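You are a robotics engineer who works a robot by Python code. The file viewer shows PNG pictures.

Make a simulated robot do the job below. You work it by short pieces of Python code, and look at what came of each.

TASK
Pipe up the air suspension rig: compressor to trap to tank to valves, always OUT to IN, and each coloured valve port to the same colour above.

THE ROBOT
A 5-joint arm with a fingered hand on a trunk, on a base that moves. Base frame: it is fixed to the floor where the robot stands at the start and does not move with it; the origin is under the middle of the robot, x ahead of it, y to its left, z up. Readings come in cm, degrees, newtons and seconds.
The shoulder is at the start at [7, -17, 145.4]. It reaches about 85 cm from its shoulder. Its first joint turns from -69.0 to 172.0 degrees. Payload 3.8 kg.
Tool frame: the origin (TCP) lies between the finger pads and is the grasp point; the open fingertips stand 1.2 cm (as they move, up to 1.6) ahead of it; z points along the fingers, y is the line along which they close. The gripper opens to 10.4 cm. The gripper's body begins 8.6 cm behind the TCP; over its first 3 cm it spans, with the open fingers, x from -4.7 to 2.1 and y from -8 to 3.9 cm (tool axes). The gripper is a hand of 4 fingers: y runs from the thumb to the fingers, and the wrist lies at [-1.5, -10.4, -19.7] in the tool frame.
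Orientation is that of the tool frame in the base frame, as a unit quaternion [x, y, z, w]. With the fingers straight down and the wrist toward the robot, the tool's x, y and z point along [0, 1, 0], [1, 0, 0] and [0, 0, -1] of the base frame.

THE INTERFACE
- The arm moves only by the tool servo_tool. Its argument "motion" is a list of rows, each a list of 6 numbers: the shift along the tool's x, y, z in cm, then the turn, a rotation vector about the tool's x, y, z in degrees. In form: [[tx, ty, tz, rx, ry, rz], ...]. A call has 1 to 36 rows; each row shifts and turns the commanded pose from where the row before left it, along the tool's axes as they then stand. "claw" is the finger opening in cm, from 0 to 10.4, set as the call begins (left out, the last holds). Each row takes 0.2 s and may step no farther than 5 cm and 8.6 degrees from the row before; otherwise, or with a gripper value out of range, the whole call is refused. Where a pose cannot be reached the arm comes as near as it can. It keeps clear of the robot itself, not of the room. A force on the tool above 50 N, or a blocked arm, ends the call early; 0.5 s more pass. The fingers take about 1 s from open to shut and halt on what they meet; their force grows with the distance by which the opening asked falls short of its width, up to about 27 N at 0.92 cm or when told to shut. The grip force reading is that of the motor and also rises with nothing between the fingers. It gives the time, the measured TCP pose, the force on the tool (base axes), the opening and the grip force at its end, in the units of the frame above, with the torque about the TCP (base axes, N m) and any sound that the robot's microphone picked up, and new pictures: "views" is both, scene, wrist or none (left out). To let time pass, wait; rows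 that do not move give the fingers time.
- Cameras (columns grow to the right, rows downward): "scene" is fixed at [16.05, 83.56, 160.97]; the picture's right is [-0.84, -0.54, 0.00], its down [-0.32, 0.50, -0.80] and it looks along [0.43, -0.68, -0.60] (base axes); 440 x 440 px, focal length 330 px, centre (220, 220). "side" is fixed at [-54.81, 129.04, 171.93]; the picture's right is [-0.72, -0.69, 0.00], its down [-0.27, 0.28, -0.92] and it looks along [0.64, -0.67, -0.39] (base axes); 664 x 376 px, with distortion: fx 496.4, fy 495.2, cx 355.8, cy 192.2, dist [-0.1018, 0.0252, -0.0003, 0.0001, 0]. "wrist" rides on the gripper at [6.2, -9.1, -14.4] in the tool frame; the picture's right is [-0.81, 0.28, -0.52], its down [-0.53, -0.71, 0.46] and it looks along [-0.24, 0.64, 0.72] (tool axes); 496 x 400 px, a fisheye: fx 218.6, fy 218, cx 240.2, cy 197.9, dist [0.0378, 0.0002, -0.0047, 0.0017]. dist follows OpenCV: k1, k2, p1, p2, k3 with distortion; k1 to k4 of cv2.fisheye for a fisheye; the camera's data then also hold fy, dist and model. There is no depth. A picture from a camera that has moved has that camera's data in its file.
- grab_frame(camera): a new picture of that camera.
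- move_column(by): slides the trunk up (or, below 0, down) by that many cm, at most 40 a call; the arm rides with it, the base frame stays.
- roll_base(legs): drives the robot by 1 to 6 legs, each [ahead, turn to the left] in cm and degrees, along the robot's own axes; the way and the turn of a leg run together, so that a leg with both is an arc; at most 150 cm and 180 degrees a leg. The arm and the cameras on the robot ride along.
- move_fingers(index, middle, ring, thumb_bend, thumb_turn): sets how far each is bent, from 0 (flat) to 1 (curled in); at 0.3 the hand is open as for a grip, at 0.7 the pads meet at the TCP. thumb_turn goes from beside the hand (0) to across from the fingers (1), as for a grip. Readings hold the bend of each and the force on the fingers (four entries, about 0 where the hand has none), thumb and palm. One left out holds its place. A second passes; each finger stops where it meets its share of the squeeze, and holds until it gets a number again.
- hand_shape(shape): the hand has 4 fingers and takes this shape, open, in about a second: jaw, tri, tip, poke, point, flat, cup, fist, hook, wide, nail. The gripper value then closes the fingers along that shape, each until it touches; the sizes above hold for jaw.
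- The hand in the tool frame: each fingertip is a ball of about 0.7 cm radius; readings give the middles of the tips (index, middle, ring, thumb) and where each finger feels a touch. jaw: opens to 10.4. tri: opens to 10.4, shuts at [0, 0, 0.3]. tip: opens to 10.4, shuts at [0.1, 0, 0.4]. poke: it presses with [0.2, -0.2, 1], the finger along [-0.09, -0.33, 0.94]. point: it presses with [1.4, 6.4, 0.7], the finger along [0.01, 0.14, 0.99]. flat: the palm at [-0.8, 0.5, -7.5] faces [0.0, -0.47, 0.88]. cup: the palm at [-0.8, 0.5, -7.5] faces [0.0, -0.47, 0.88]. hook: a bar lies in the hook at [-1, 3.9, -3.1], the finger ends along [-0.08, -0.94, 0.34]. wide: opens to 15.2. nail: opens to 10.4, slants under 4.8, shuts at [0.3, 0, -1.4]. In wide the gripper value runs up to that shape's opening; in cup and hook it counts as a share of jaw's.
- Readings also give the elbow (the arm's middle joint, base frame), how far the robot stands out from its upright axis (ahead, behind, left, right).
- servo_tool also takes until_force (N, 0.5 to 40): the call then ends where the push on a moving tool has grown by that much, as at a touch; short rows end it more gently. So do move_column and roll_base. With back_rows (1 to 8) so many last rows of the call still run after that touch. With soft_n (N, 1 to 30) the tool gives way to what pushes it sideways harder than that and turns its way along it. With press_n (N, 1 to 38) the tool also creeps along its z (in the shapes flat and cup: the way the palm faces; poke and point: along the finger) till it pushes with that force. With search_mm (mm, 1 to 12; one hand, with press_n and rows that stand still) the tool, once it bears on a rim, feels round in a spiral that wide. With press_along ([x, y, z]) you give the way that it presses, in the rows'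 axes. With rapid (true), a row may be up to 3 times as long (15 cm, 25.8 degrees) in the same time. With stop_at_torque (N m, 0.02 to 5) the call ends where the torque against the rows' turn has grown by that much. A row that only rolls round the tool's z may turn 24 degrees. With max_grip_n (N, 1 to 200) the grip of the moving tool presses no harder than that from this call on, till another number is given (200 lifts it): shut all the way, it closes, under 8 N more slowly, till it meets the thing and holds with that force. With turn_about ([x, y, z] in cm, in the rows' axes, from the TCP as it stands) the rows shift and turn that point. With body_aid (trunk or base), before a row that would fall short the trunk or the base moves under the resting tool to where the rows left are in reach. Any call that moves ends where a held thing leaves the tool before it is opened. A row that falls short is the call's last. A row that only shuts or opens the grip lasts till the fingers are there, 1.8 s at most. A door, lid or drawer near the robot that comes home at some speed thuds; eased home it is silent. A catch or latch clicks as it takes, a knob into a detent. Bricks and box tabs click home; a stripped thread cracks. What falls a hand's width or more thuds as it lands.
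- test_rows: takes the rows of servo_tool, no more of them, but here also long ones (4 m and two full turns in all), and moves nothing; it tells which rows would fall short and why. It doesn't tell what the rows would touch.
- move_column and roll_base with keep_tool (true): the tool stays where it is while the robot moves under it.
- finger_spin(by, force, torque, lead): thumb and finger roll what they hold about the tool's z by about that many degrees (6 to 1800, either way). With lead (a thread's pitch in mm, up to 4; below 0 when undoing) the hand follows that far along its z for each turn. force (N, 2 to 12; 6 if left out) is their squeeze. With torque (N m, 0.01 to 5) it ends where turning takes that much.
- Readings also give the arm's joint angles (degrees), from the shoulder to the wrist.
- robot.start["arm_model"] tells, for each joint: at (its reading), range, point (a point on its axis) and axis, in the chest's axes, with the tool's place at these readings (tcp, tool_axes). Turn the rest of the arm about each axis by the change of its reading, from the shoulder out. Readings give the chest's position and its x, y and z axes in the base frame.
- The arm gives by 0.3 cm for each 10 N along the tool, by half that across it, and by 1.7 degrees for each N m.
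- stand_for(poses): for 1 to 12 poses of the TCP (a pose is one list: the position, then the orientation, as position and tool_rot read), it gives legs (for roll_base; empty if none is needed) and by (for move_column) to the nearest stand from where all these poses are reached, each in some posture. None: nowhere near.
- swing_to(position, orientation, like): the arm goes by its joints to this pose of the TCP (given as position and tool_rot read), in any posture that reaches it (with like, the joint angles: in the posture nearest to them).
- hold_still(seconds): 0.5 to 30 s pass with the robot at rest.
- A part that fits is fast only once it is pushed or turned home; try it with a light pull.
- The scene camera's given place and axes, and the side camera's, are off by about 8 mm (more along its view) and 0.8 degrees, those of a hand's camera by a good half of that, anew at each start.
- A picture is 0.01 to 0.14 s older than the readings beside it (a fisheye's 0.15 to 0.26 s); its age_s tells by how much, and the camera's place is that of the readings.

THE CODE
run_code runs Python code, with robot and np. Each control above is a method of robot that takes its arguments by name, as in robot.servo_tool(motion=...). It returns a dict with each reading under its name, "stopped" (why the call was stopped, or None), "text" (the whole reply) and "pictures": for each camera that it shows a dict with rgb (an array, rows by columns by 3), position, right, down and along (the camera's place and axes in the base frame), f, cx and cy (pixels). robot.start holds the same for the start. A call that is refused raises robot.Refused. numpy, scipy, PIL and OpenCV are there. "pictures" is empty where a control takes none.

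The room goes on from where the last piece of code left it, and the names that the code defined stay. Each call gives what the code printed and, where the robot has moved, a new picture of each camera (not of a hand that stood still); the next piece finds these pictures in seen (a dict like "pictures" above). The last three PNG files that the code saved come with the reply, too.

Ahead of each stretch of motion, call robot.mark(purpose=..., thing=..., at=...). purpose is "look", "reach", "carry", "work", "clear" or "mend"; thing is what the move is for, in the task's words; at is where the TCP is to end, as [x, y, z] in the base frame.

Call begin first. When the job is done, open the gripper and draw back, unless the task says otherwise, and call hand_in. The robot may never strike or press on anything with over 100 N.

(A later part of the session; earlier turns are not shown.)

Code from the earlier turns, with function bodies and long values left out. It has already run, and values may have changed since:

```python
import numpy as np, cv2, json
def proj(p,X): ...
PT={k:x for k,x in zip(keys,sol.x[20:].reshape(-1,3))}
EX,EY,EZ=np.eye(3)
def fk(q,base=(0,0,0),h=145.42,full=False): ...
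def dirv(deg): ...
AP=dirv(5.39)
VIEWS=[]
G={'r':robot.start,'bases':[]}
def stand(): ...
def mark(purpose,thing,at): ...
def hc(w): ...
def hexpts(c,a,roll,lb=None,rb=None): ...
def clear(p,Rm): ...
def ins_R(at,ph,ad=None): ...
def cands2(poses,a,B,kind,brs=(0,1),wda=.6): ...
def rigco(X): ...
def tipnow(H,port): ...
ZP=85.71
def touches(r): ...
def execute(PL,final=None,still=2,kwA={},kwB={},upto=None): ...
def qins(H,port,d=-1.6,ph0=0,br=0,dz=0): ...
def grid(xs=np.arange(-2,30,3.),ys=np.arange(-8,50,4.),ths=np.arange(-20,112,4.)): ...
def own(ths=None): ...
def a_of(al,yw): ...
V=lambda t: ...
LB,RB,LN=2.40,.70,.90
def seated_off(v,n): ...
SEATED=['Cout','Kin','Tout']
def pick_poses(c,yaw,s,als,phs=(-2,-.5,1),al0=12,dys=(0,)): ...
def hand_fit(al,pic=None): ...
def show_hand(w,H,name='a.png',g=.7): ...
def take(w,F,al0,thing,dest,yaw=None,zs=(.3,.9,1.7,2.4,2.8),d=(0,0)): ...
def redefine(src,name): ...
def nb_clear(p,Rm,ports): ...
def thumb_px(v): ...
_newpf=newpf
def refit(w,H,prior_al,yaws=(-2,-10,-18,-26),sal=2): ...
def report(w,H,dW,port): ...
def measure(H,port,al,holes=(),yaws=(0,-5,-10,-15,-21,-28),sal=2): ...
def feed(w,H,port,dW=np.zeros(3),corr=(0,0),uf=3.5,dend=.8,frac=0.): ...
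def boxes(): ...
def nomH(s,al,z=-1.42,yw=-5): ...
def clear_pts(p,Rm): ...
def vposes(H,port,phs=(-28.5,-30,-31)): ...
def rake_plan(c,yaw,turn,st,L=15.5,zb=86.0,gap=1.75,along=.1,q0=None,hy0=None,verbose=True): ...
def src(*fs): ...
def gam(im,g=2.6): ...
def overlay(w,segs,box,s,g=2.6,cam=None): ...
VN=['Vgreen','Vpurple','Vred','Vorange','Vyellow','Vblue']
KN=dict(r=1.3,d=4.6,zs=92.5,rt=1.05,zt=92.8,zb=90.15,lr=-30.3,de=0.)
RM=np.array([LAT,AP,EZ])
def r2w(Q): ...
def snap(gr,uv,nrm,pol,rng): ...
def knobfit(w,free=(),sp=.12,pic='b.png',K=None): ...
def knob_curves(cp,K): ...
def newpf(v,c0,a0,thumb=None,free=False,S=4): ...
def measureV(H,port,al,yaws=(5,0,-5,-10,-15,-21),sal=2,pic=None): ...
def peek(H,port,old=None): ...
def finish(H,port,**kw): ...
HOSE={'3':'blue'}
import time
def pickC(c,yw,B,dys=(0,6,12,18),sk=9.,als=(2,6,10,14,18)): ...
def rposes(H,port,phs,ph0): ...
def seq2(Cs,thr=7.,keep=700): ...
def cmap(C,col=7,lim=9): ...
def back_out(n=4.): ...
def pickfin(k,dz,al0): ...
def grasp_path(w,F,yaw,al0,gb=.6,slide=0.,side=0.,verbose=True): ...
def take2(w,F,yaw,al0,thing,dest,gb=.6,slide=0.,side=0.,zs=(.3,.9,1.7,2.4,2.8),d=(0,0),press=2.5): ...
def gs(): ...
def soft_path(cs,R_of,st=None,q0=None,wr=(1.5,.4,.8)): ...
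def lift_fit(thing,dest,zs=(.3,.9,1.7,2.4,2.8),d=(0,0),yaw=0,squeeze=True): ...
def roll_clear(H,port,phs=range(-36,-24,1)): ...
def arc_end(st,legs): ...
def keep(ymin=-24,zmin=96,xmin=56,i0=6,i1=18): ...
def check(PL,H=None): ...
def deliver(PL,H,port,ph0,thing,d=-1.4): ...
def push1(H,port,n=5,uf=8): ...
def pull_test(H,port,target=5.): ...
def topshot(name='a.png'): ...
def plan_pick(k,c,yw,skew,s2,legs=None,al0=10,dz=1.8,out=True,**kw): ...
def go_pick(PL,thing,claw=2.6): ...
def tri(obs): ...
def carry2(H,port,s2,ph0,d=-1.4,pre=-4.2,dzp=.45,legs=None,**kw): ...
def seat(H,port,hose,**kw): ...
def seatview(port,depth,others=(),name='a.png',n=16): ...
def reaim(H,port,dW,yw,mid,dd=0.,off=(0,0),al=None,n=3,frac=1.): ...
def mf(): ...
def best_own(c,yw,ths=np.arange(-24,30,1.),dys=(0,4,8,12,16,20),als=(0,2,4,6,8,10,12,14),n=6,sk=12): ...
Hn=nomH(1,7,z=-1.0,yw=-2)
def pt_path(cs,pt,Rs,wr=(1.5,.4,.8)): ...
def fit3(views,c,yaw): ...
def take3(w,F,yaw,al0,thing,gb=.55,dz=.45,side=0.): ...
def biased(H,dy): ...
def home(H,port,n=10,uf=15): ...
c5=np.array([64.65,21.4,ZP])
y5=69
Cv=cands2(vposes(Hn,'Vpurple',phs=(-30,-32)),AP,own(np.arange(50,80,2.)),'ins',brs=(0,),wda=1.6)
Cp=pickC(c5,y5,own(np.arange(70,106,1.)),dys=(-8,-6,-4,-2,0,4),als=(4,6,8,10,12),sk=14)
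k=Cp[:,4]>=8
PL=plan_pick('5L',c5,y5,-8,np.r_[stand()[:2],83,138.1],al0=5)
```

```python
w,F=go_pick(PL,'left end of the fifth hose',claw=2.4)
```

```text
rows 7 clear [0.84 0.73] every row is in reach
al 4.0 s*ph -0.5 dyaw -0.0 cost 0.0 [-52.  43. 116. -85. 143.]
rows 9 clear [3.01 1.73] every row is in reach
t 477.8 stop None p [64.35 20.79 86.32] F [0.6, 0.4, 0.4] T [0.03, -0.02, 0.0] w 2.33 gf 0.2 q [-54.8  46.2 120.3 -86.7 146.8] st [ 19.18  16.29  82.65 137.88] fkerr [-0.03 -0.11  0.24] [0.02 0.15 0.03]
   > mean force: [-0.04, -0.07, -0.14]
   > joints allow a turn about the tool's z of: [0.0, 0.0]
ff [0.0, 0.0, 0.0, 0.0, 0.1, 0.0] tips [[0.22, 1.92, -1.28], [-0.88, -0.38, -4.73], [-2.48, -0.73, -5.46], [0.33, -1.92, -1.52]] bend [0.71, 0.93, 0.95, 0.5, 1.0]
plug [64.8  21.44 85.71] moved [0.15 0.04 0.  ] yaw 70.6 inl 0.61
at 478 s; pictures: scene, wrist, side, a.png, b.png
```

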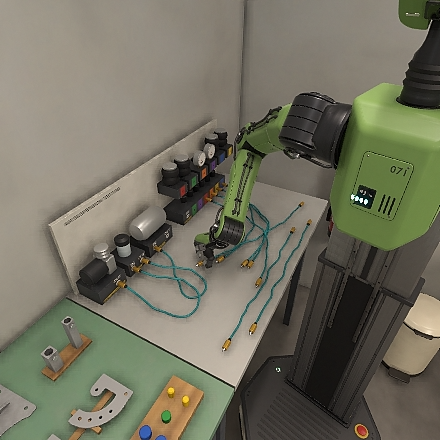

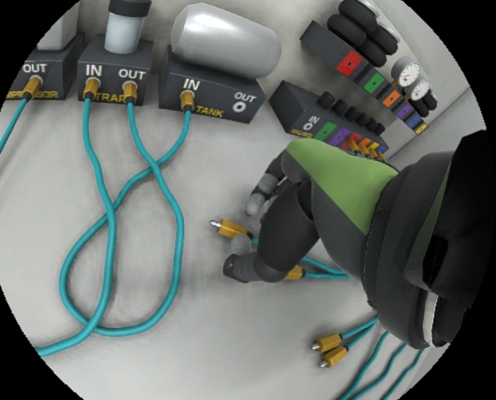

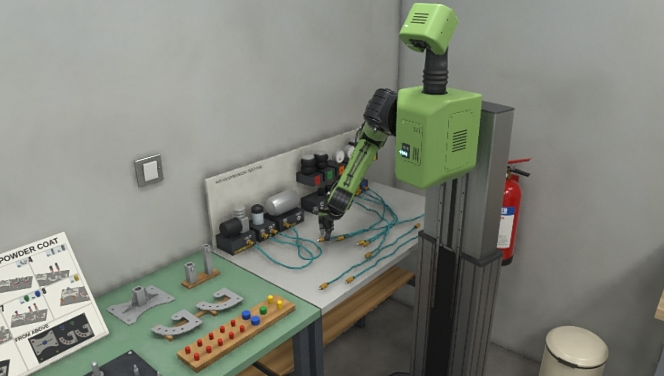

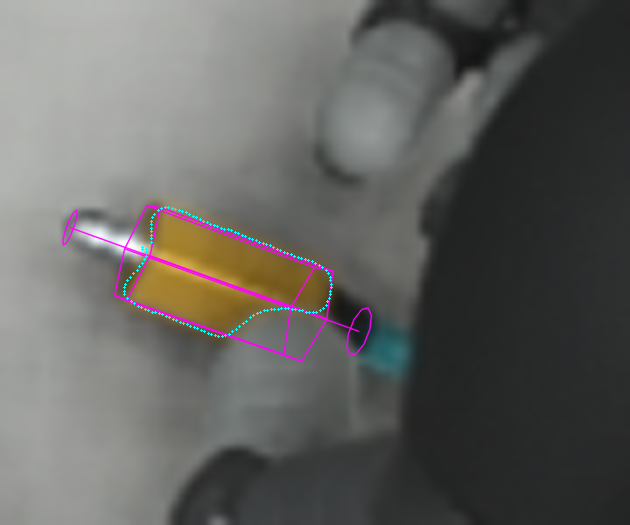

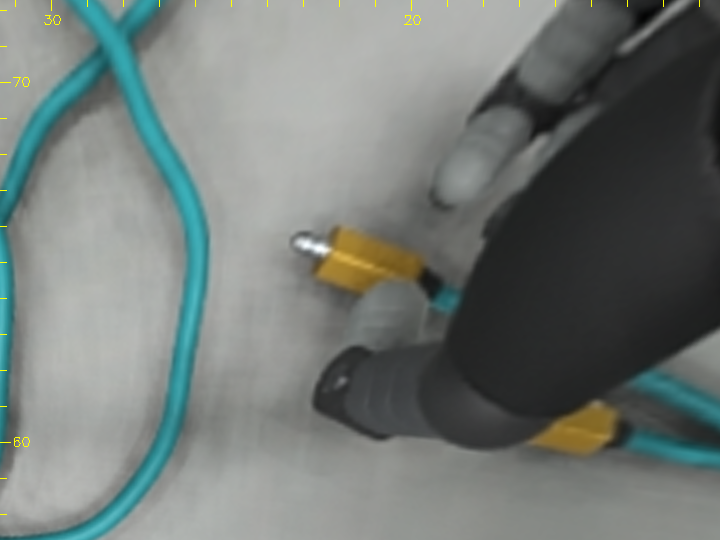

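```python
o=take2(w,F,62,5,'left end of the fifth hose','the purple valve port',gb=.62)
w,H,al=lift_fit('left end of the fifth hose','the purple valve port',yaw=-3,d=(.9,-.6),squeeze=False)
roll_clear(H,'Vpurple',range(-35,-26))
C=cands2(vposes(H,'Vpurple',phs=(-31,)),AP,own(np.arange(56,80,2.)),'ins',brs=(0,),wda=100.); print(np.round(C[:,[2,3,7,8,9,10,11,12,13]],1))
```

```text
al 3.7 s*ph -0.5 dyaw -0.0 cost 0.0 [-52.  44. 116. -85. 142.]
down [0.1, -0.4, 3.4] [[0.53, 1.55, -0.75], None, None, [-0.15, -2.2, -0.79]] [64.51 20.87 85.8 ]
t 480.5 w 1.23 gf 9.1 touch [0.31, 0.61, -1.17] [0.35, -0.92, -1.27] F [-0.3  0.3  3.4] tips [0.4, 1.13, -1.43] [0.18, -1.43, -1.55]
t 482.1 w 0.73 gf 26.8 touch [0.2, 0.63, -1.25] [0.3, -0.64, -1.4] F [0.2 0.1 0. ] tips [0.27, 0.97, -1.39] [0.3, -1.17, -1.56]
photo al 3.9 yaw -2.9 roll 42 x [ 0.38 -0.03  0.02] sd [1.7 1.5] tip [ 2.75 -0.2  -1.14] noise 33 [(3, 121), (3, 95), (3, 96)]
al0 3.8 mid [ 0.28 -0.04 -1.32]
Vpurple [(-35, 0.2, 0.1), (-34, 0.2, 0.1), (-33, 0.2, 0.2), (-32, 0.2, 0.2), (-31, 0.2, 0.3), (-30, 0.2, 0.3), (-29, 0.2, 0.4), (-28, 0.2, 0.4), (-27, 0.2, 0.5)]
[[  62.   138.2    1.5  -12.2   45.    60.6 -102.6  137.1   -1.1]
 [  64.   140.1    0.8  -11.5   43.7   54.5  -98.4  138.4   -1.2]
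 [  66.   141.7    0.4  -10.5   42.6   48.1  -94.1  139.4   -1.3]
 [  68.   143.1    1.1   -9.3   41.7   41.6  -89.8  140.2   -1.6]]
at 482 s; pictures: scene, wrist, side, a.png
```

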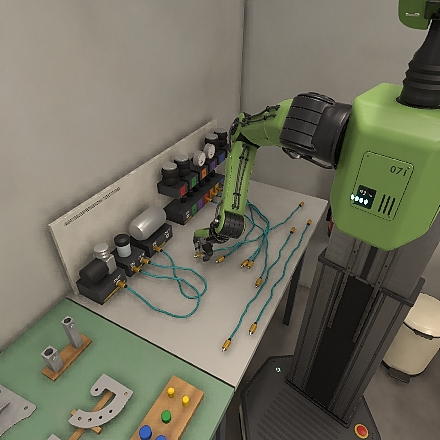

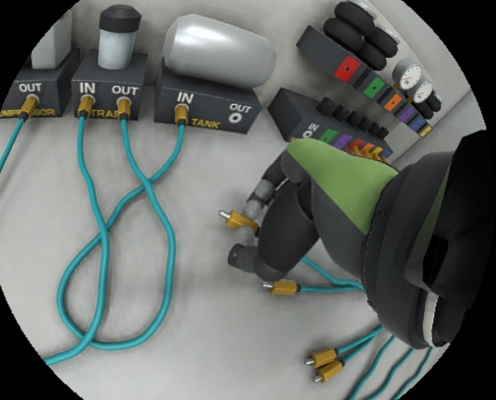

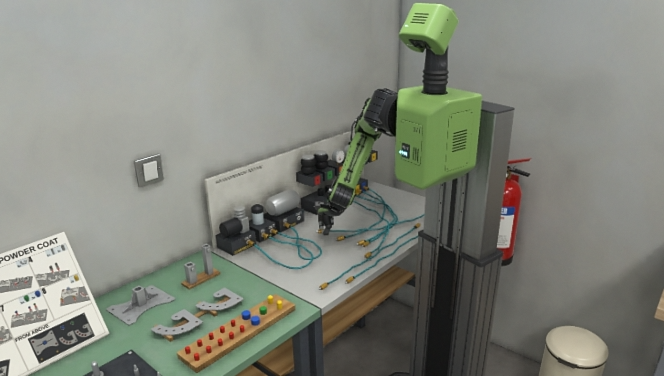

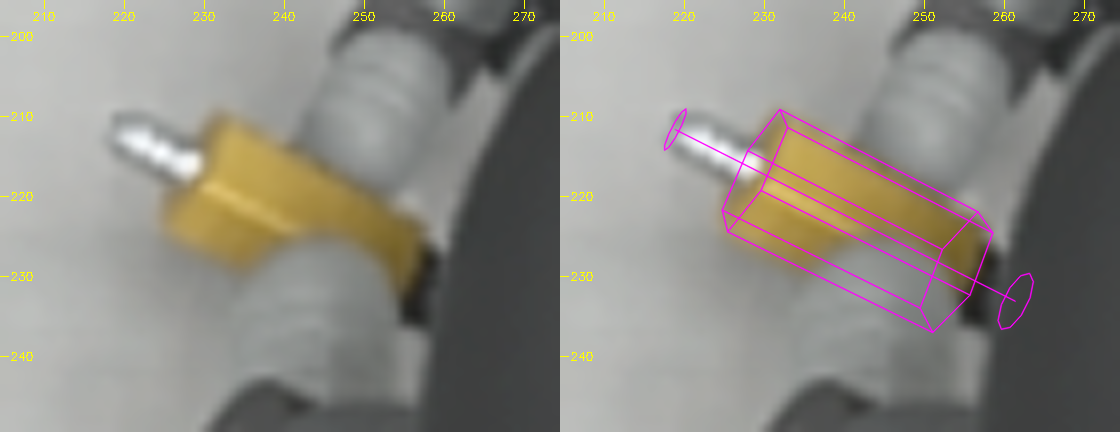

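```python
for d in(-1,0,.9,1.25): Rm=ins_R(H['a'],-29.5); print(d,clear_pts(PT['Vpurple']+d*AP-Rm@H['tip'],Rm))
C=cands2(vposes(H,'Vpurple',phs=(-29,)),AP,own(np.array([64.,65,66])),'ins',brs=(0,),wda=100.); print(np.round(C[:,[2,3,7,8,9,10,11,12,13]],1)); s2=C[1,:4]
PL=carry2(H,'Vpurple',s2,-29,extra=keep(ymin=-8,xmin=66,zmin=92))
```

```text
-1 rig 1.18 (pt 11) table 0.34 (pt 2)
0 rig 1.18 (pt 11) table 0.34 (pt 2)
0.9 rig 0.58 (pt 13) table 0.34 (pt 2)
1.25 rig 0.23 (pt 13) table 0.34 (pt 2)
[[ 64.  141.6   0.4 -10.   42.7  51.  -94.6 138.3  -1.2]
 [ 65.  142.4   0.4  -9.5  42.2  47.8 -92.5 138.8  -1.3]
 [ 66.  143.1   0.7  -8.9  41.8  44.5 -90.3 139.3  -1.4]]
roll -32.5
cost 26 legs [[0, -17.64092983953452]] qt [ -40.   46.   96. -102.  151.]
[[  67.    19.8   92.6   10.9    6.7   62.7    3.5  -57.4   50.3  118.4  -85.5  153. ]
 [  70.    18.7   92.2    8.6    5.9   57.4    3.1  -52.8   48.6  112.5  -90.5  152.4]
 [  72.6   17.6   92.     6.7    5.3   51.7    3.   -47.9   47.2  106.2  -95.2  151.9]
 [  74.9   16.4   91.9    4.9    5.    45.8    3.2  -43.    46.    99.4  -99.5  151.5]
 [  75.9   15.9   92.     4.     4.9   42.7    3.3  -40.5   45.5   95.8 -101.5  151.3]
 [  75.7   11.5   92.     4.3    4.9   38.3    3.3  -40.5   45.5   95.8 -101.5  151.3]
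 [  75.2    7.2   92.     5.3    4.9   33.9    3.3  -40.5   45.5   95.8 -101.5  151.3]
 [  74.3    2.9   92.     6.3    4.9   29.5    3.3  -40.5   45.5   95.8 -101.5  151.3]
 [  73.1   -1.3   92.     7.7    4.9   25.1    3.3  -40.5   45.5   95.8 -101.5  151.3]
 [  74.1   -2.1   91.6    6.7    4.4   22.7    3.1  -37.9   45.    91.5 -101.9  150.3]
 [  75.6   -3.5   90.8    4.9    3.5   17.9    2.3  -32.5   43.9   82.6 -102.   148.2]
 [  76.2   -4.2   89.6    2.8    2.1   13.     1.   -26.7   42.3   73.8 -101.7  145.8]
 [  76.6   -4.6   88.5    1.9    1.     7.9   -0.1  -20.8   40.9   64.8 -101.3  144.1]]
column moves (by, rig, table) [(np.float64(4.2), np.float64(11.3), np.float64(2.9)), (np.float64(0.0), np.float64(7.7), np.float64(4.9))]
roll -31.3
roll -30.4
B fine: rig [2.3 2.2 2.  1.9 1.9 1.8 1.7 1.7 1.6 1.5 1.5 1.5 1.5 1.1] tab [1.7 1.5 1.3 1.2 1.  0.9 0.8 0.7 0.6 0.5 0.4 0.4 0.3 0.3]
at 482 s; pictures: none, as the robot has not moved
```

```python
def deliver(PL,H,port,ph0,thing,d=-1.4,dz=0.):
    fin=qins(H,port,d,ph0,dz=dz); s2=PL['st1']; mark('carry',thing,fk(fin(s2),s2[:3],s2[3])[0]); execute(PL,fin); gs()
deliver(PL,H,'Vpurple',-29,'fifth hose to the purple valve port',dz=.2)
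w,H,dW=measureV(H,'Vpurple',H['al'],yaws=(7,2,-3,-8,-14,-20),sal=3,pic='b.png')
for n in('Vred','Vorange'):
    e,x_,sd,cst=seated_off(w,n); print(n,'e',np.round(RM@e,2),'x',np.round(x_,2),'cost %.0f'%cst,'knob shift along e',round(-(dW@e),2))
```

```text
roll -30.6
rows 8 clear [4.62 4.64] every row is in reach
roll -30.5
rows 9 clear [1.24 0.51] every row is in reach
t 489.6 stop None p [79.79 -5.43 86.62] F [-0.7, 0.5, -0.3] T [0.0, 0.03, -0.04] w 0.71 gf 27.1 q [-12.8  41.6  52.6 -95.8 140.8] st [ 19.06  16.39  65.01 142.46] fkerr [ 0.22 -0.1  -0.09] [ 0.21  0.14 -0.05]
   > mean force: [0.01, -0.44, -1.04]
   > touch: [[0.31, 0.48, -1.34], -, -, [0.38, -0.79, -1.38]]
   > joints allow a turn about the tool's z of: [0.0, 0.0]
ff [23.5, 0.0, 0.0, 0.0, 24.1, 0.1] tips [[0.39, 0.99, -1.39], [-0.85, -0.18, -5.89], [-2.65, -0.39, -6.58], [0.3, -1.17, -1.56]] bend [0.75, 1.0, 1.0, 0.5, 1.0]
t 489.6 w 0.71 gf 27.1 touch [0.31, 0.48, -1.34] [0.38, -0.79, -1.38] F [-0.4 -0.  -1. ] tips [0.39, 0.99, -1.39] [0.3, -1.17, -1.56]
knob fit [ 0.08  0.17 -0.09] sd [0.12 0.02 0.04] rms 0.70 n 54
photo al 3.0 yaw 4.5 roll 31 x [ 0.55  0.01 -0.02] sd [2.7 3. ] tip [ 2.97  0.12 -1.25] noise 57 [(2, 288)]
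tip rel [-0.2  -0.91  0.42] axis left/up [-5.9  4.5] F [-0.4 -0.  -1. ]
Vred e [ 0.35  0.   -0.94] x [-0.16 -7.67 -9.88] cost 214 knob shift along e -0.11
Vorange e [ 0.29  0.   -0.96] x [-0.11 -7.27 -4.73] cost 156 knob shift along e -0.11
at 490 s; pictures: scene, wrist, side, b.png, a.png
```

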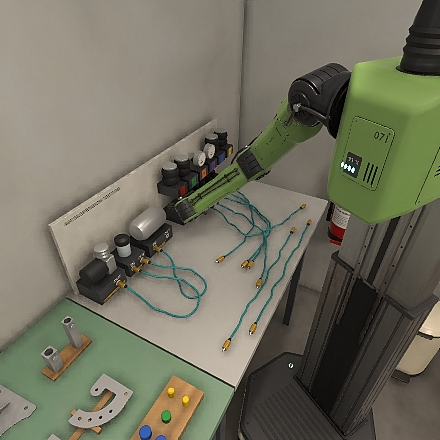

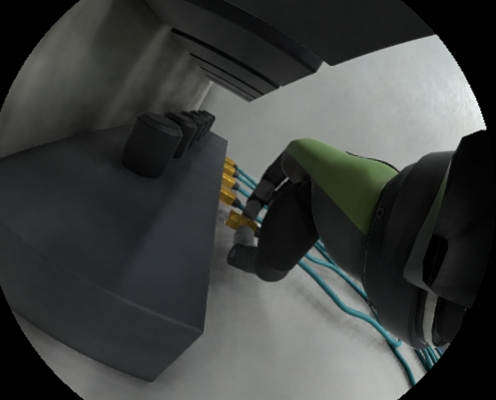

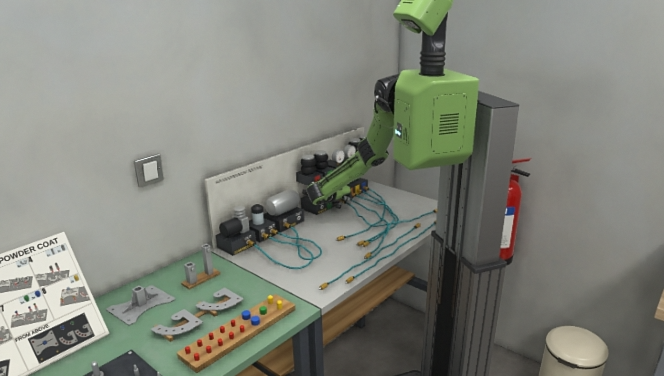

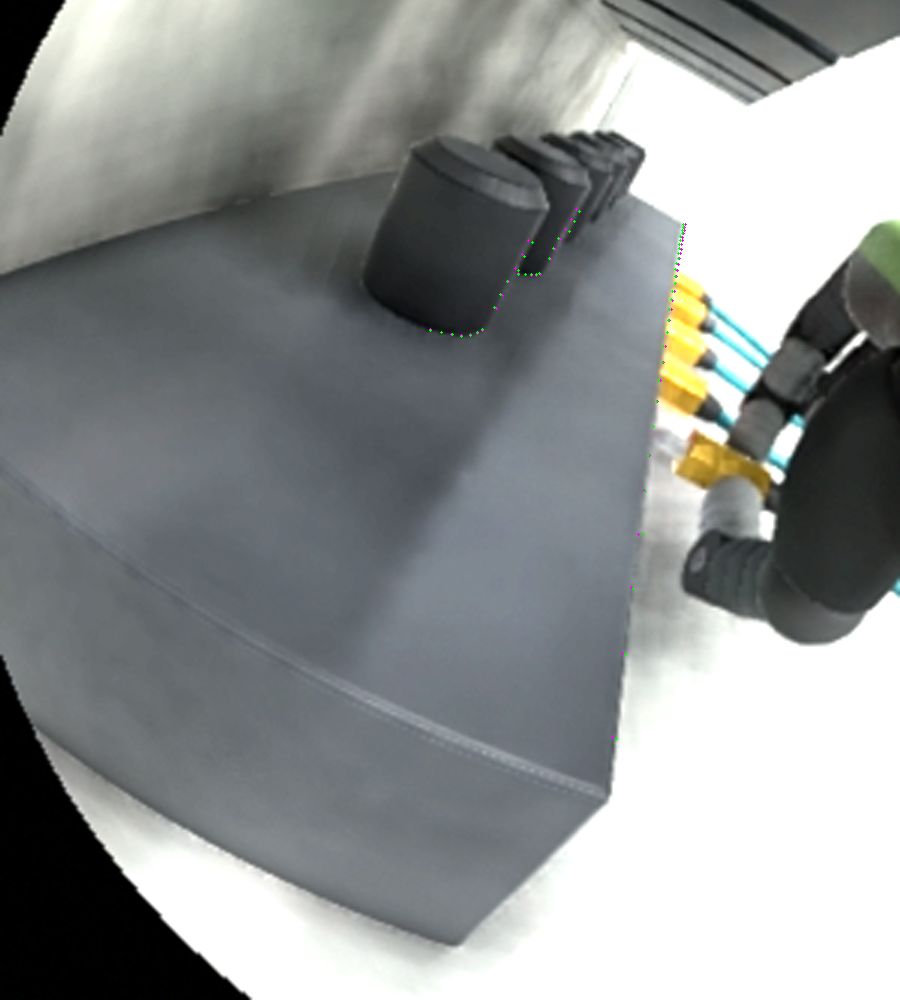

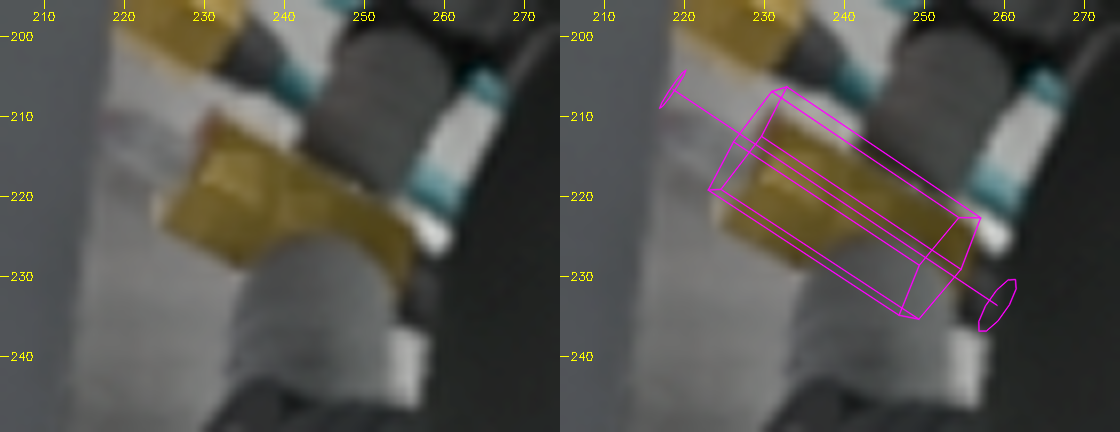

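```python
KN.update(zs=92.45,ll=2.76)
def knob_curves(cp,K):
    out=[]
    l0=min(cp[0]-2.0,2.5); ls=np.linspace(-30,l0,30); out.append(('front',np.c_[ls,np.full(30,K['de']),np.full(30,K['zb'])],np.array([0,-1,0.]),1)); first=True
    for i,n in enumerate(VN):
        l=rigco(PT[n])[0]; v=np.array([cp[0]-l,cp[1]-K['d']]); D=np.hypot(*v); a0=np.arctan2(v[1],v[0])
        if v[0]<1 or v[0]>21: continue
        ha=np.arccos(K['r']/D); full=v[0]<7.5 or i==0
        def ring(r,z,ts): return np.c_[l+r*np.cos(ts),K['d']+r*np.sin(ts),np.full(len(ts),z)],np.c_[np.cos(ts),np.sin(ts),0*ts]
        P,N=ring(K['r'],K['zb'],a0+np.linspace(-.8,.7 if full else -.3,14 if full else 5)*ha); out.append(('base'+n,P,N,1))
        t=a0-ha; zz=np.linspace(90.5,91.6 if full and i else 91.9,6); out.append(('sideF'+n,np.c_[np.full(6,l+K['r']*np.cos(t)),np.full(6,K['d']+K['r']*np.sin(t)),zz],np.array([np.cos(t),np.sin(t),0]),0))
        if full:
            t=a0+ha; zz=np.linspace(90.5,91.7,6); out.append(('sideB'+n,np.c_[np.full(6,l+K['r']*np.cos(t)),np.full(6,K['d']+K['r']*np.sin(t)),zz],np.array([np.cos(t),np.sin(t),0]),0))
            if v[0]>3: P,N=ring(K['r'],K['zs'],a0+np.linspace(-.75,.3,12)*ha); out.append(('rim'+n,P,EZ,1))
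    return out
vs={t:[v for v,r in VIEWS if abs(r['time_s']-t)<.3][-1] for t in(319,375.6,413.5,459.8)}
for t,v in vs.items(): knobfit(v,free=('zs',),sp=.25,pic=None)
```

```text
knob fit [ 0.14  0.1  -0.01 92.58] sd [0.01 0.01 0.01 0.02] rms 0.66 n 100
knob fit [ 0.24  0.14 -0.05 92.58] sd [0.02 0.01 0.02 0.02] rms 0.67 n 113
knob fit [ 0.24  0.02 -0.1  92.58] sd [0.02 0.01 0.02 0.02] rms 0.69 n 111
knob fit [ 0.39  0.09 -0.02 92.59] sd [0.03 0.01 0.02 0.02] rms 0.64 n 101
at 490 s; pictures: none, as the robot has not moved
```

```python
KN['zs']=92.58
def newpf(v,c0,a0,thumb=None,free=False,S=4):
    pf=_newpf(v,c0,a0,thumb,free,S)
    cam=hc(v); o=rigco(cam['position']); cw=rigco(v['tp']+v['tR']@c0)
    if o[1]>-.5 and cw[1]>-5:
        zt=90.15 if cw[2]<94 else 102.1; D=(pf.D.reshape(pf.sh[0],pf.S,pf.sh[1],pf.S,3).mean((1,3)))@v['tR'].T
        hid=o[1]+(zt-o[2])/D[...,2]*(D@AP)>-.13-G['occ']
        pf.mc&=~hid; pf.ml&=~hid
    if not free:
        m=np.zeros(pf.sh,np.uint8)
        for n in SEATED:
            if np.linalg.norm(PT[n]-(v['tp']+v['tR']@c0))<16:
                uv=proj(cam,np.vstack([hexpts(PT[n]-AP*(LB/2+d_),AP,r_) for r_ in(0,30) for d_ in(0,.8)]))-pf.box[:2]
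                if np.abs(uv).max()<200: cv2.fillConvexPoly(m,cv2.convexHull(np.round(uv).astype(np.int32)),1)
        m=cv2.dilate(m,np.ones((5,5),np.uint8))>0; pf.mc&=~m; pf.ml&=~m
    return pf
a_=a_of(3.9,-2.9); H=dict(H,a=a_,tip=np.array([2.75,-.2,-1.14]),c=np.array([2.75,-.2,-1.14])-2.1*a_,al=3.9,yaw=-2.9,roll=42.); H0=H
w,H,dW=measureV(H,'Vpurple',3.9,yaws=(2,-3,-8),sal=2,pic='b.png')
```

```text
knob fit [ 0.23  0.17 -0.06] sd [0.06 0.01 0.02] rms 0.76 n 89
photo al 5.3 yaw -2.1 roll 45 x [ 0.46 -0.03  0.  ] sd [1.7 2.1] tip [ 2.87 -0.21 -1.13] noise 29 [(5, 71)]
tip rel [ 0.18 -0.97  0.17] axis left/up [-1.3 -0.8] F [-0.4 -0.  -1. ]
at 490 s; pictures: b.png, a.png
```

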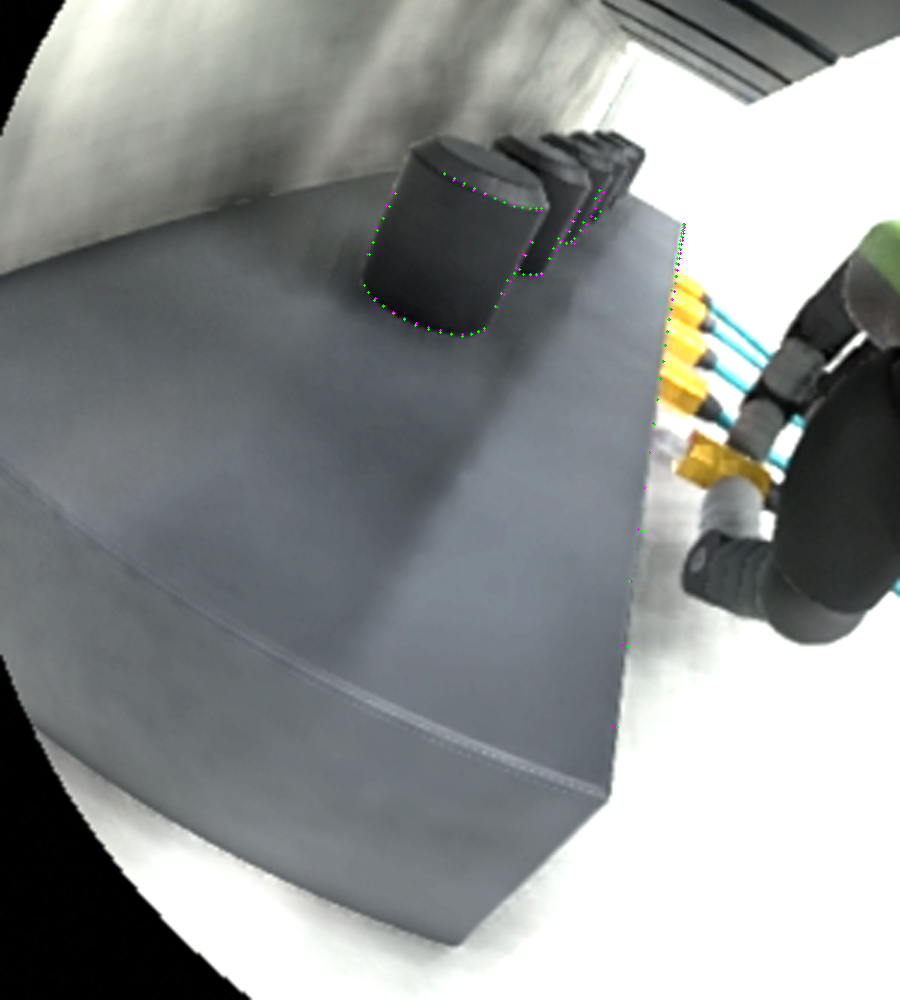

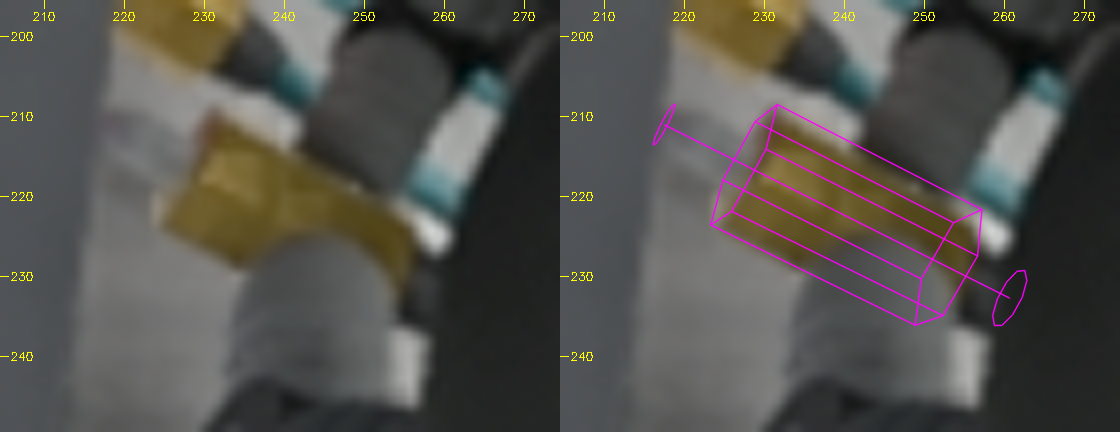

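```python
feed(w,biased(H,-1),'Vpurple',dW,uf=4,frac=.5,dend=.85,corr=(.04,.09)); w,dW=peek(H,'Vpurple')
```

```text
clear [0.87 0.42]
t 493.3 None | tip [0.07 0.35 0.09] F lat/in/up [ 0.7 -0.4 -0.2] gf 26.8 w 0.7 [] [0.2, 0.46, -1.35] [0.22, -0.84, -1.41]
['a touch in row 10; it went on from row 12'] 11
knob fit [0.36 0.11 0.08] sd [0.07 0.01 0.02] rms 0.75 n 86
tip rel [0.16 0.34 0.18] axis left/up [-0.9 -0.2] F [ 0.7 -0.4 -0.2]
at 493 s; pictures: scene, wrist, side, a.png
```

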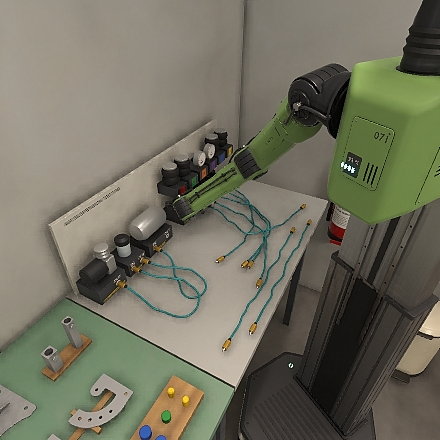

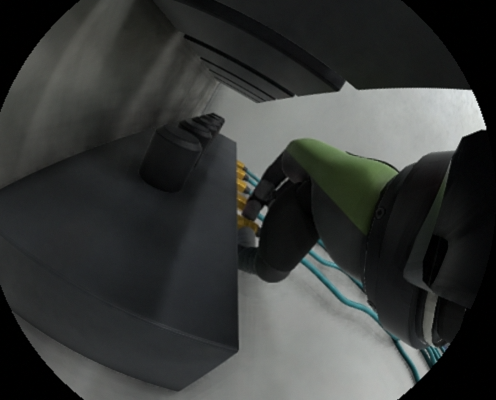

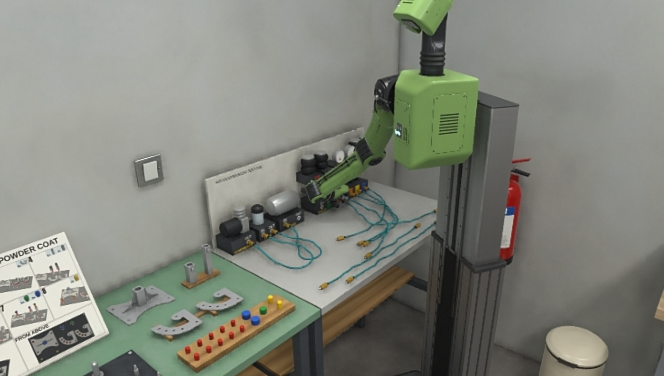

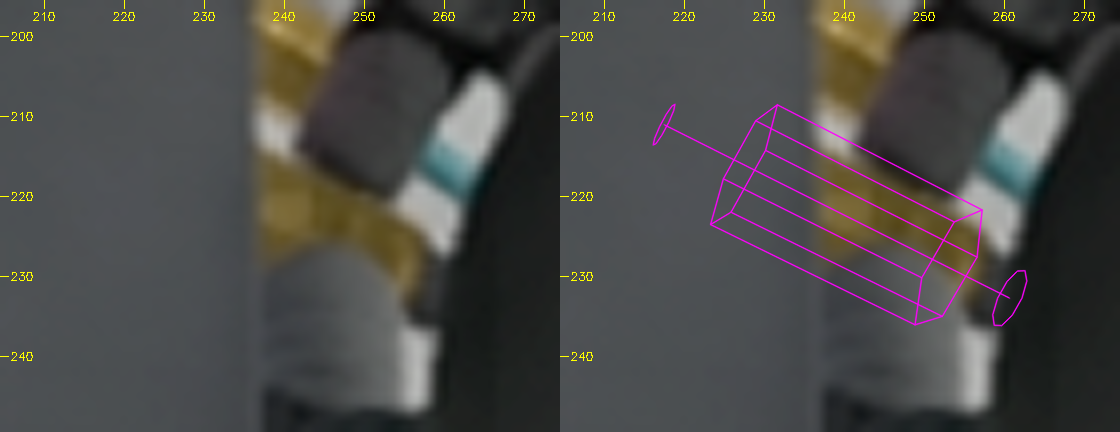

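```python
def seat(H,port,hose,dmin=.4,**kw):
    push1(H,port); f=mf(); d=tipnow(H,port)[1]+G['dW']@AP; t=touches(G['r']); sk=np.degrees(np.arctan2(t[0][0]-t[3][0],t[0][1]-t[3][1])) if t[0] and t[3] else 99
    if d<dmin or np.hypot(f[0],f[2])>3 or abs(sk)>16: print('check first, skew %.0f'%sk); return False
    if not home(H,port): print('no snap'); return False
    ok=finish(H,port,**kw)
    if ok: HOSE[hose]=port
    return ok
if seat(H,'Vpurple','5',dmin=.5,claw=2.1,back=1.5,up=.35): sc=topshot()
else: w,dW=seatview('Vpurple',.5,['Vred'])
```

```text
t 495.6 stopped in row 7: the force on the tool changed by as much as was asked; the commanded pose now lies on the row's line, as far along as the tool got | tip [0.06 0.46 0.22] F lat/in/up [ 0.1 -3.1  1.5] gf 27.1 w 0.69 [] [0.29, 0.46, -1.25] [0.2, -0.82, -1.39]
check first, skew 4
knob fit [0.31 0.1  0.02] sd [0.07 0.01 0.02] rms 0.80 n 84
pinch mid rel. port [ 0.05 -2.16  0.04] [0.42, 0.87, -1.45] [0.09, -1.29, -1.62]
at 496 s; pictures: scene, wrist, side, a.png
```

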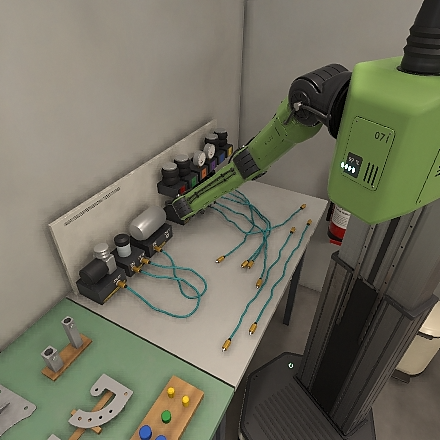

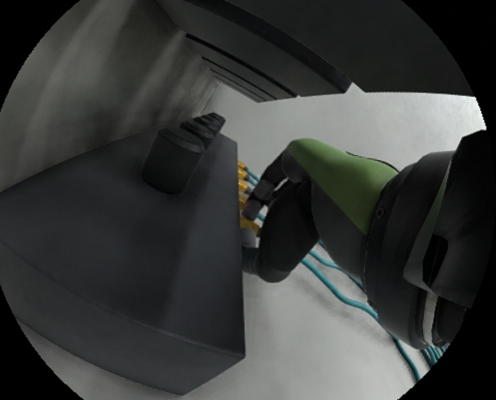

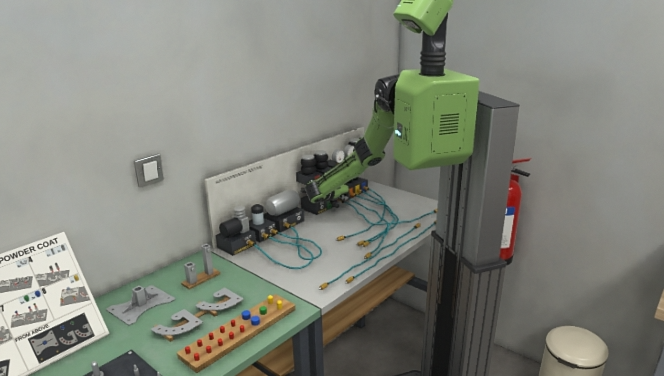

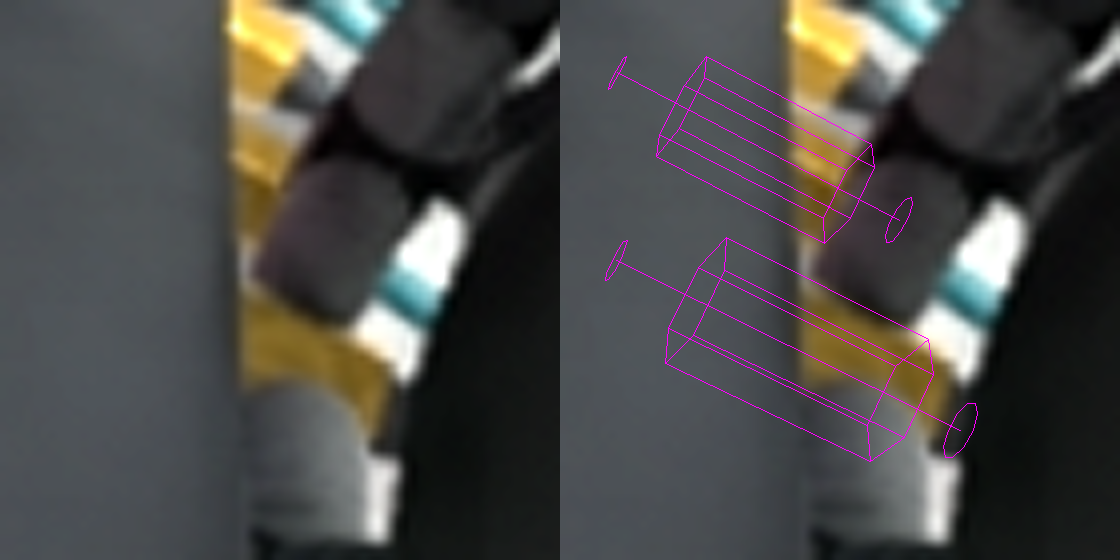

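```python
if home(H,'Vpurple',n=12,uf=18):
    print(finish(H,'Vpurple',claw=2.1,back=1.5,up=.35)); HOSE['5']='Vpurple'; sc=topshot()
else: w,dW=seatview('Vpurple',.6,['Vred'])
```

```text
t 498.5 None | tip [0.16 1.5  0.02] F lat/in/up [  6.  -12.3  -1.2] gf 26.6 w 0.75 ['heard: snap'] [0.15, 0.43, -1.31] [0.31, -0.87, -1.42]
t 500.0 None | tip [0.42 1.08 0.2 ] F lat/in/up [ 2.2  4.8 -1.2] gf 26.8 w 0.75 [] [0.25, 0.43, -1.27] [0.45, -0.9, -1.56]
t 502.2 stop None p [80.33 -5.33 86.68] F [0.6, 0.6, -0.2] T [-0.01, 0.0, 0.0] w 2.13 gf 0.0 q [-12.4  41.9  52.  -95.  140.8] st [ 19.07  16.39  65.02 142.49] fkerr [ 0.22 -0.06 -0.14] [-0.05 -0.02  0.03]
   > joints allow a turn about the tool's z of: [0.0, 0.0]
True
[(60.4, 16.45, 4.1), (51.8, 13.69, 8.3), (49.0, -27.94, 3.6), (46.54, -11.24, 3.2), (44.8, 18.76, 3.7), (43.22, -19.05, 3.1), (41.92, 41.89, 3.7), (38.6, 33.95, 3.7), (34.74, -21.26, 8.6)]
at 502 s; pictures: scene, wrist, side, a.png
```

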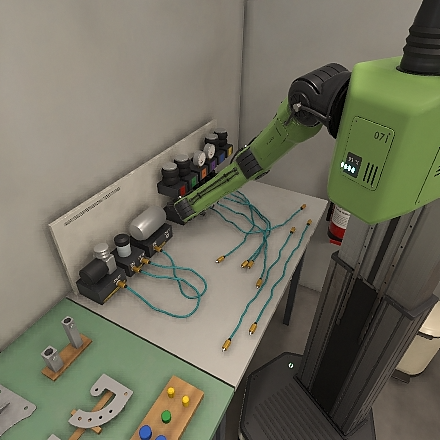

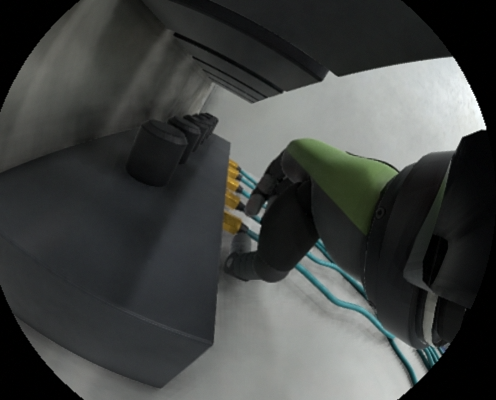

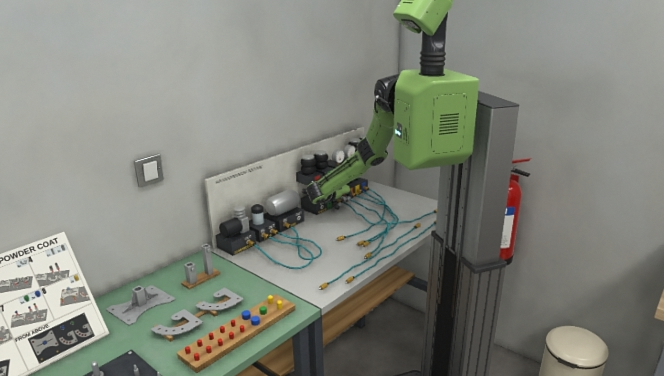

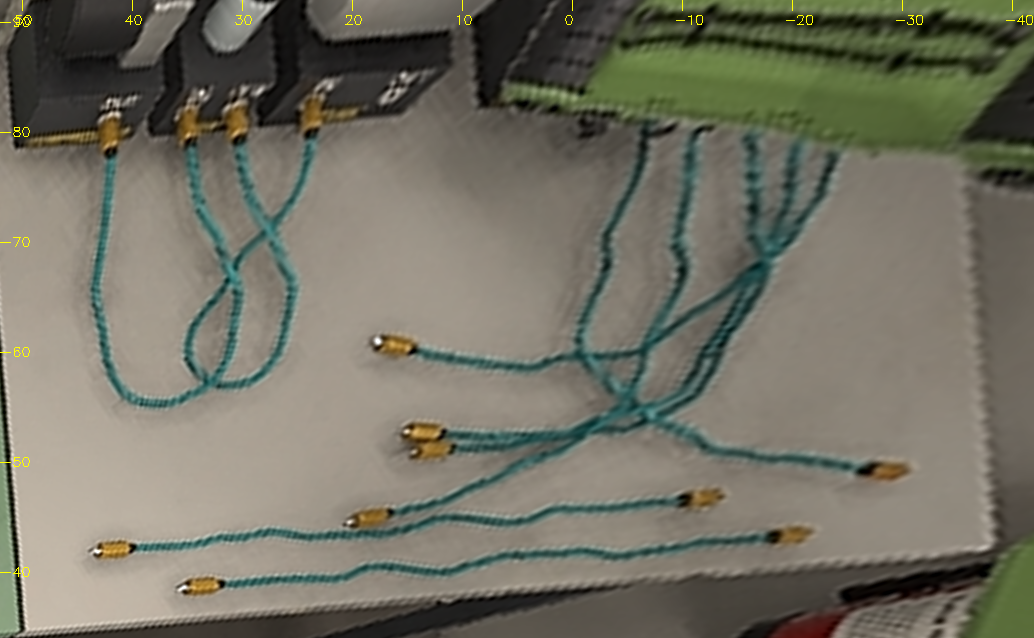

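```python
Hn=nomH(1,7,z=-1.1,yw=-2)
for n in('Ured','Uorange','Uyellow','Kout','Vin','Vgreen'):
    print(n,[(ph,round(min(clear(PT[n]+d*AP-ins_R(Hn['a'],ph)@Hn['tip'],ins_R(Hn['a'],ph))[0] for d in(-1,0,1.0)),1)) for ph in range(-28,24,4)])
t0=time.time()
Ba=grid(xs=np.arange(-1,26,3.),ys=np.arange(-6,40,4.),ths=np.arange(-24,124,4.)); print(len(Ba))
def uposes(H,port,phs=range(-16,13,4),ph0=-2): return [(PT[port]+.4*AP-Rm@H['tip'],Rm,H.get('al',0),ph,((ph-ph0)/12.)**2) for ph in phs for Rm in [ins_R(H['a'],ph)]]
UI={n:cands2(uposes(Hn,n),AP,Ba[(Ba[:,2]>0)&(Ba[:,2]<90)],'ins',brs=(0,),wda=1.6) for n in('Ured','Ugreen','Uorange','Upurple','Ublue','Uyellow')}
for n,C in UI.items(): print(n,len(C),np.round(C[C[:,7].argmin()],1) if len(C) else None)
print(time.time()-t0)
```

```text
Ured [(-28, 0.9), (-24, 0.9), (-20, 0.9), (-16, 0.9), (-12, 0.9), (-8, 0.9), (-4, 0.9), (0, 0.9), (4, 0.9), (8, 0.9), (12, 0.9), (16, 0.9), (20, 0.9)]
Uorange [(-28, -2.0), (-24, -1.0), (-20, -0.0), (-16, 0.9), (-12, 0.9), (-8, 0.9), (-4, 0.9), (0, 0.9), (4, 0.9), (8, 0.9), (12, 0.9), (16, 0.9), (20, 0.9)]
Uyellow [(-28, -2.0), (-24, -1.0), (-20, -0.0), (-16, 0.9), (-12, 0.9), (-8, 0.9), (-4, 0.9), (0, 0.9), (4, 0.9), (8, 0.9), (12, 0.9), (16, 0.9), (20, 0.9)]
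Kout [(-28, -2.6), (-24, -1.6), (-20, -0.6), (-16, 0.5), (-12, 0.5), (-8, 0.8), (-4, 0.9), (0, 0.9), (4, 0.9), (8, 0.9), (12, 0.9), (16, 0.9), (20, 0.9)]
Vin [(-28, -3.5), (-24, -2.9), (-20, -1.9), (-16, -1.0), (-12, -0.1), (-8, 0.7), (-4, 1.0), (0, 0.9), (4, 0.7), (8, 0.1), (12, -0.9), (16, -2.0), (20, -3.2)]
Vgreen [(-28, -1.4), (-24, -0.8), (-20, -0.1), (-16, 0.7), (-12, 0.1), (-8, -0.7), (-4, -1.5), (0, -1.5), (4, -2.1), (8, -2.6), (12, -3.1), (16, -3.4), (20, -3.7)]
2995
Ured 367 [ 11.   26.   40.  147.9   7.    0.    0.    0.8  17.4  38.8  60.6 -91.2 113.   -1.3]
Ugreen 492 [ 14.   22.   36.  148.    7.    0.    0.    0.6  14.2  38.2  66.3 -92.  111.8  -1.2]
Uorange 569 [ 17.   18.   32.  147.8   7.    0.    0.    0.6  11.6  38.   71.3 -92.5 110.2  -1.1]
Upurple 663 [ 20.   14.   28.  147.6   7.    0.    0.    0.5   9.4  37.8  75.5 -92.5 108.3  -1.1]
Ublue 733 [ 23.   10.   28.  148.    7.   -4.    0.    0.5   2.9  40.8  78.7 -91.7 111.3  -1. ]
Uyellow 819 [ 23.   -2.   28.  147.4   7.    0.    0.    0.6   6.5  37.3  80.9 -95.7 110.2  -0.9]
2.002072334289551
at 502 s; pictures: none, as the robot has not moved
```

```python
def pickC(c,yw,B,dys=(0,6,12,18),sk=9.,als=(2,6,10,14,18)):
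    Cs=[np.zeros((0,14))]
    for dy in dys:
        C=cands2(pick_poses(c,yw+dy,1,als=als,phs=(-.5,),al0=9),dirv(yw+dy),B,'pick',brs=(0,))
        if len(C): C[:,7]+=(dy/sk)**2; C[:,13]=dy; Cs.append(C)
    return np.vstack(Cs)
t0=time.time()
LE={'9L':([42,31,ZP],112),'8L':([43,27,ZP],108),'7L':([45.5,18.8,ZP],108),'4L':([52.7,13.6,ZP],90),'6L':([51.1,13,ZP],92),'3L':([60.4,16.4,ZP],82)}
Bl=Ba[Ba[:,2]>36]; PKL={k:pickC(np.array(c,float),y,Bl,dys=(-16,-8,0),als=(0,5,10,15),sk=12) for k,(c,y) in LE.items()}
for k,C in PKL.items():
    print(k,len(C),np.round(C[C[:,7].argmin()],1) if len(C) else None)
    ok=C[:,7]<4
    if ok.any(): print('   lowest heading',np.round(C[ok][C[ok,2].argmin()],1))
for n,C in UI.items(): ok=C[:,7]<4; print(n,'highest heading',np.round(C[ok][C[ok,2].argmax()],1))
print(time.time()-t0)
```

```text
9L 872 [ -1.   34.   48.  142.8  10.   -0.5   0.    0.  -40.   34.4 102.5 -27.1  60.    0. ]
   lowest heading [ -1.   30.   40.  133.4  15.   -0.5   0.    3.3 -32.6  28.4 123.6 -54.4  62.4 -16. ]
8L 671 [  5.   30.   40.  142.6  10.   -0.5   0.    0.  -38.1  23.  108.2 -32.9  45.7   0. ]
   lowest heading [ -1.   30.   40.  132.5   5.   -0.5   0.    2.4 -34.7  36.4 125.7 -60.   61.1  -8. ]
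7L 483 [  8.   22.   40.  147.5  10.   -0.5   0.    0.  -34.4  18.6  96.4 -24.6  41.    0. ]
   lowest heading [ -1.   26.   40.  131.8   5.   -0.5   0.    3.5 -38.7  47.9 124.6 -60.1  78.9 -16. ]
4L 1638 [  2.   22.   40.  146.7  10.   -0.5   0.    0.  -23.6  30.   85.8 -30.5  63.4   0. ]
   lowest heading [ -1.   18.   40.  129.    0.   -0.5   0.    3.1 -14.8  36.6 119.2 -87.1  71.2 -16. ]
6L 1170 [  2.   22.   40.  145.5  10.   -0.5   0.    0.  -27.8  31.8  90.5 -30.7  64.5   0. ]
   lowest heading [ -1.   18.   40.  129.3   0.   -0.5   0.    3.3 -18.7  37.7 121.6 -85.2  72.2 -16. ]
3L 4454 [ -1.   22.   56.  147.3  10.   -0.5   0.    0.  -21.4  39.7  68.8 -28.3  88.7   0. ]
   lowest heading [ -1.   22.   40.  131.8   0.   -0.5   0.    2.2  -3.5  35.2 100.1 -81.8  70.9 -16. ]
Ured highest heading [  8.    2.   68.  146.8   7.   -8.    0.    3.5  22.9  43.5  42.5 -97.9 127.6  -2.4]
Ugreen highest heading [   8.    -6.    68.   144.7    7.    -8.     0.     3.7   24.1   44.6   44.6 -100.8  126.2   -2.4]
Uorange highest heading [ 11.   -2.   64.  147.8   7.  -16.    0.    3.4  10.   45.2  52.1 -99.9 128.6  -1.9]
Upurple highest heading [  11.    -6.    60.   145.     7.   -16.     0.     3.9    9.6   47.    58.1 -102.7  125.2   -1.8]
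Ublue highest heading [ 11.   -6.   56.  146.3   7.  -16.    0.    3.3   8.3  48.   53.6 -94.4 122.8  -2.1]
Uyellow highest heading [ 11.   -6.   52.  146.4   7.  -16.    0.    4.    8.6  49.8  48.6 -86.6 119.1  -2.5]
2.2053253650665283
at 502 s; pictures: none, as the robot has not moved
```

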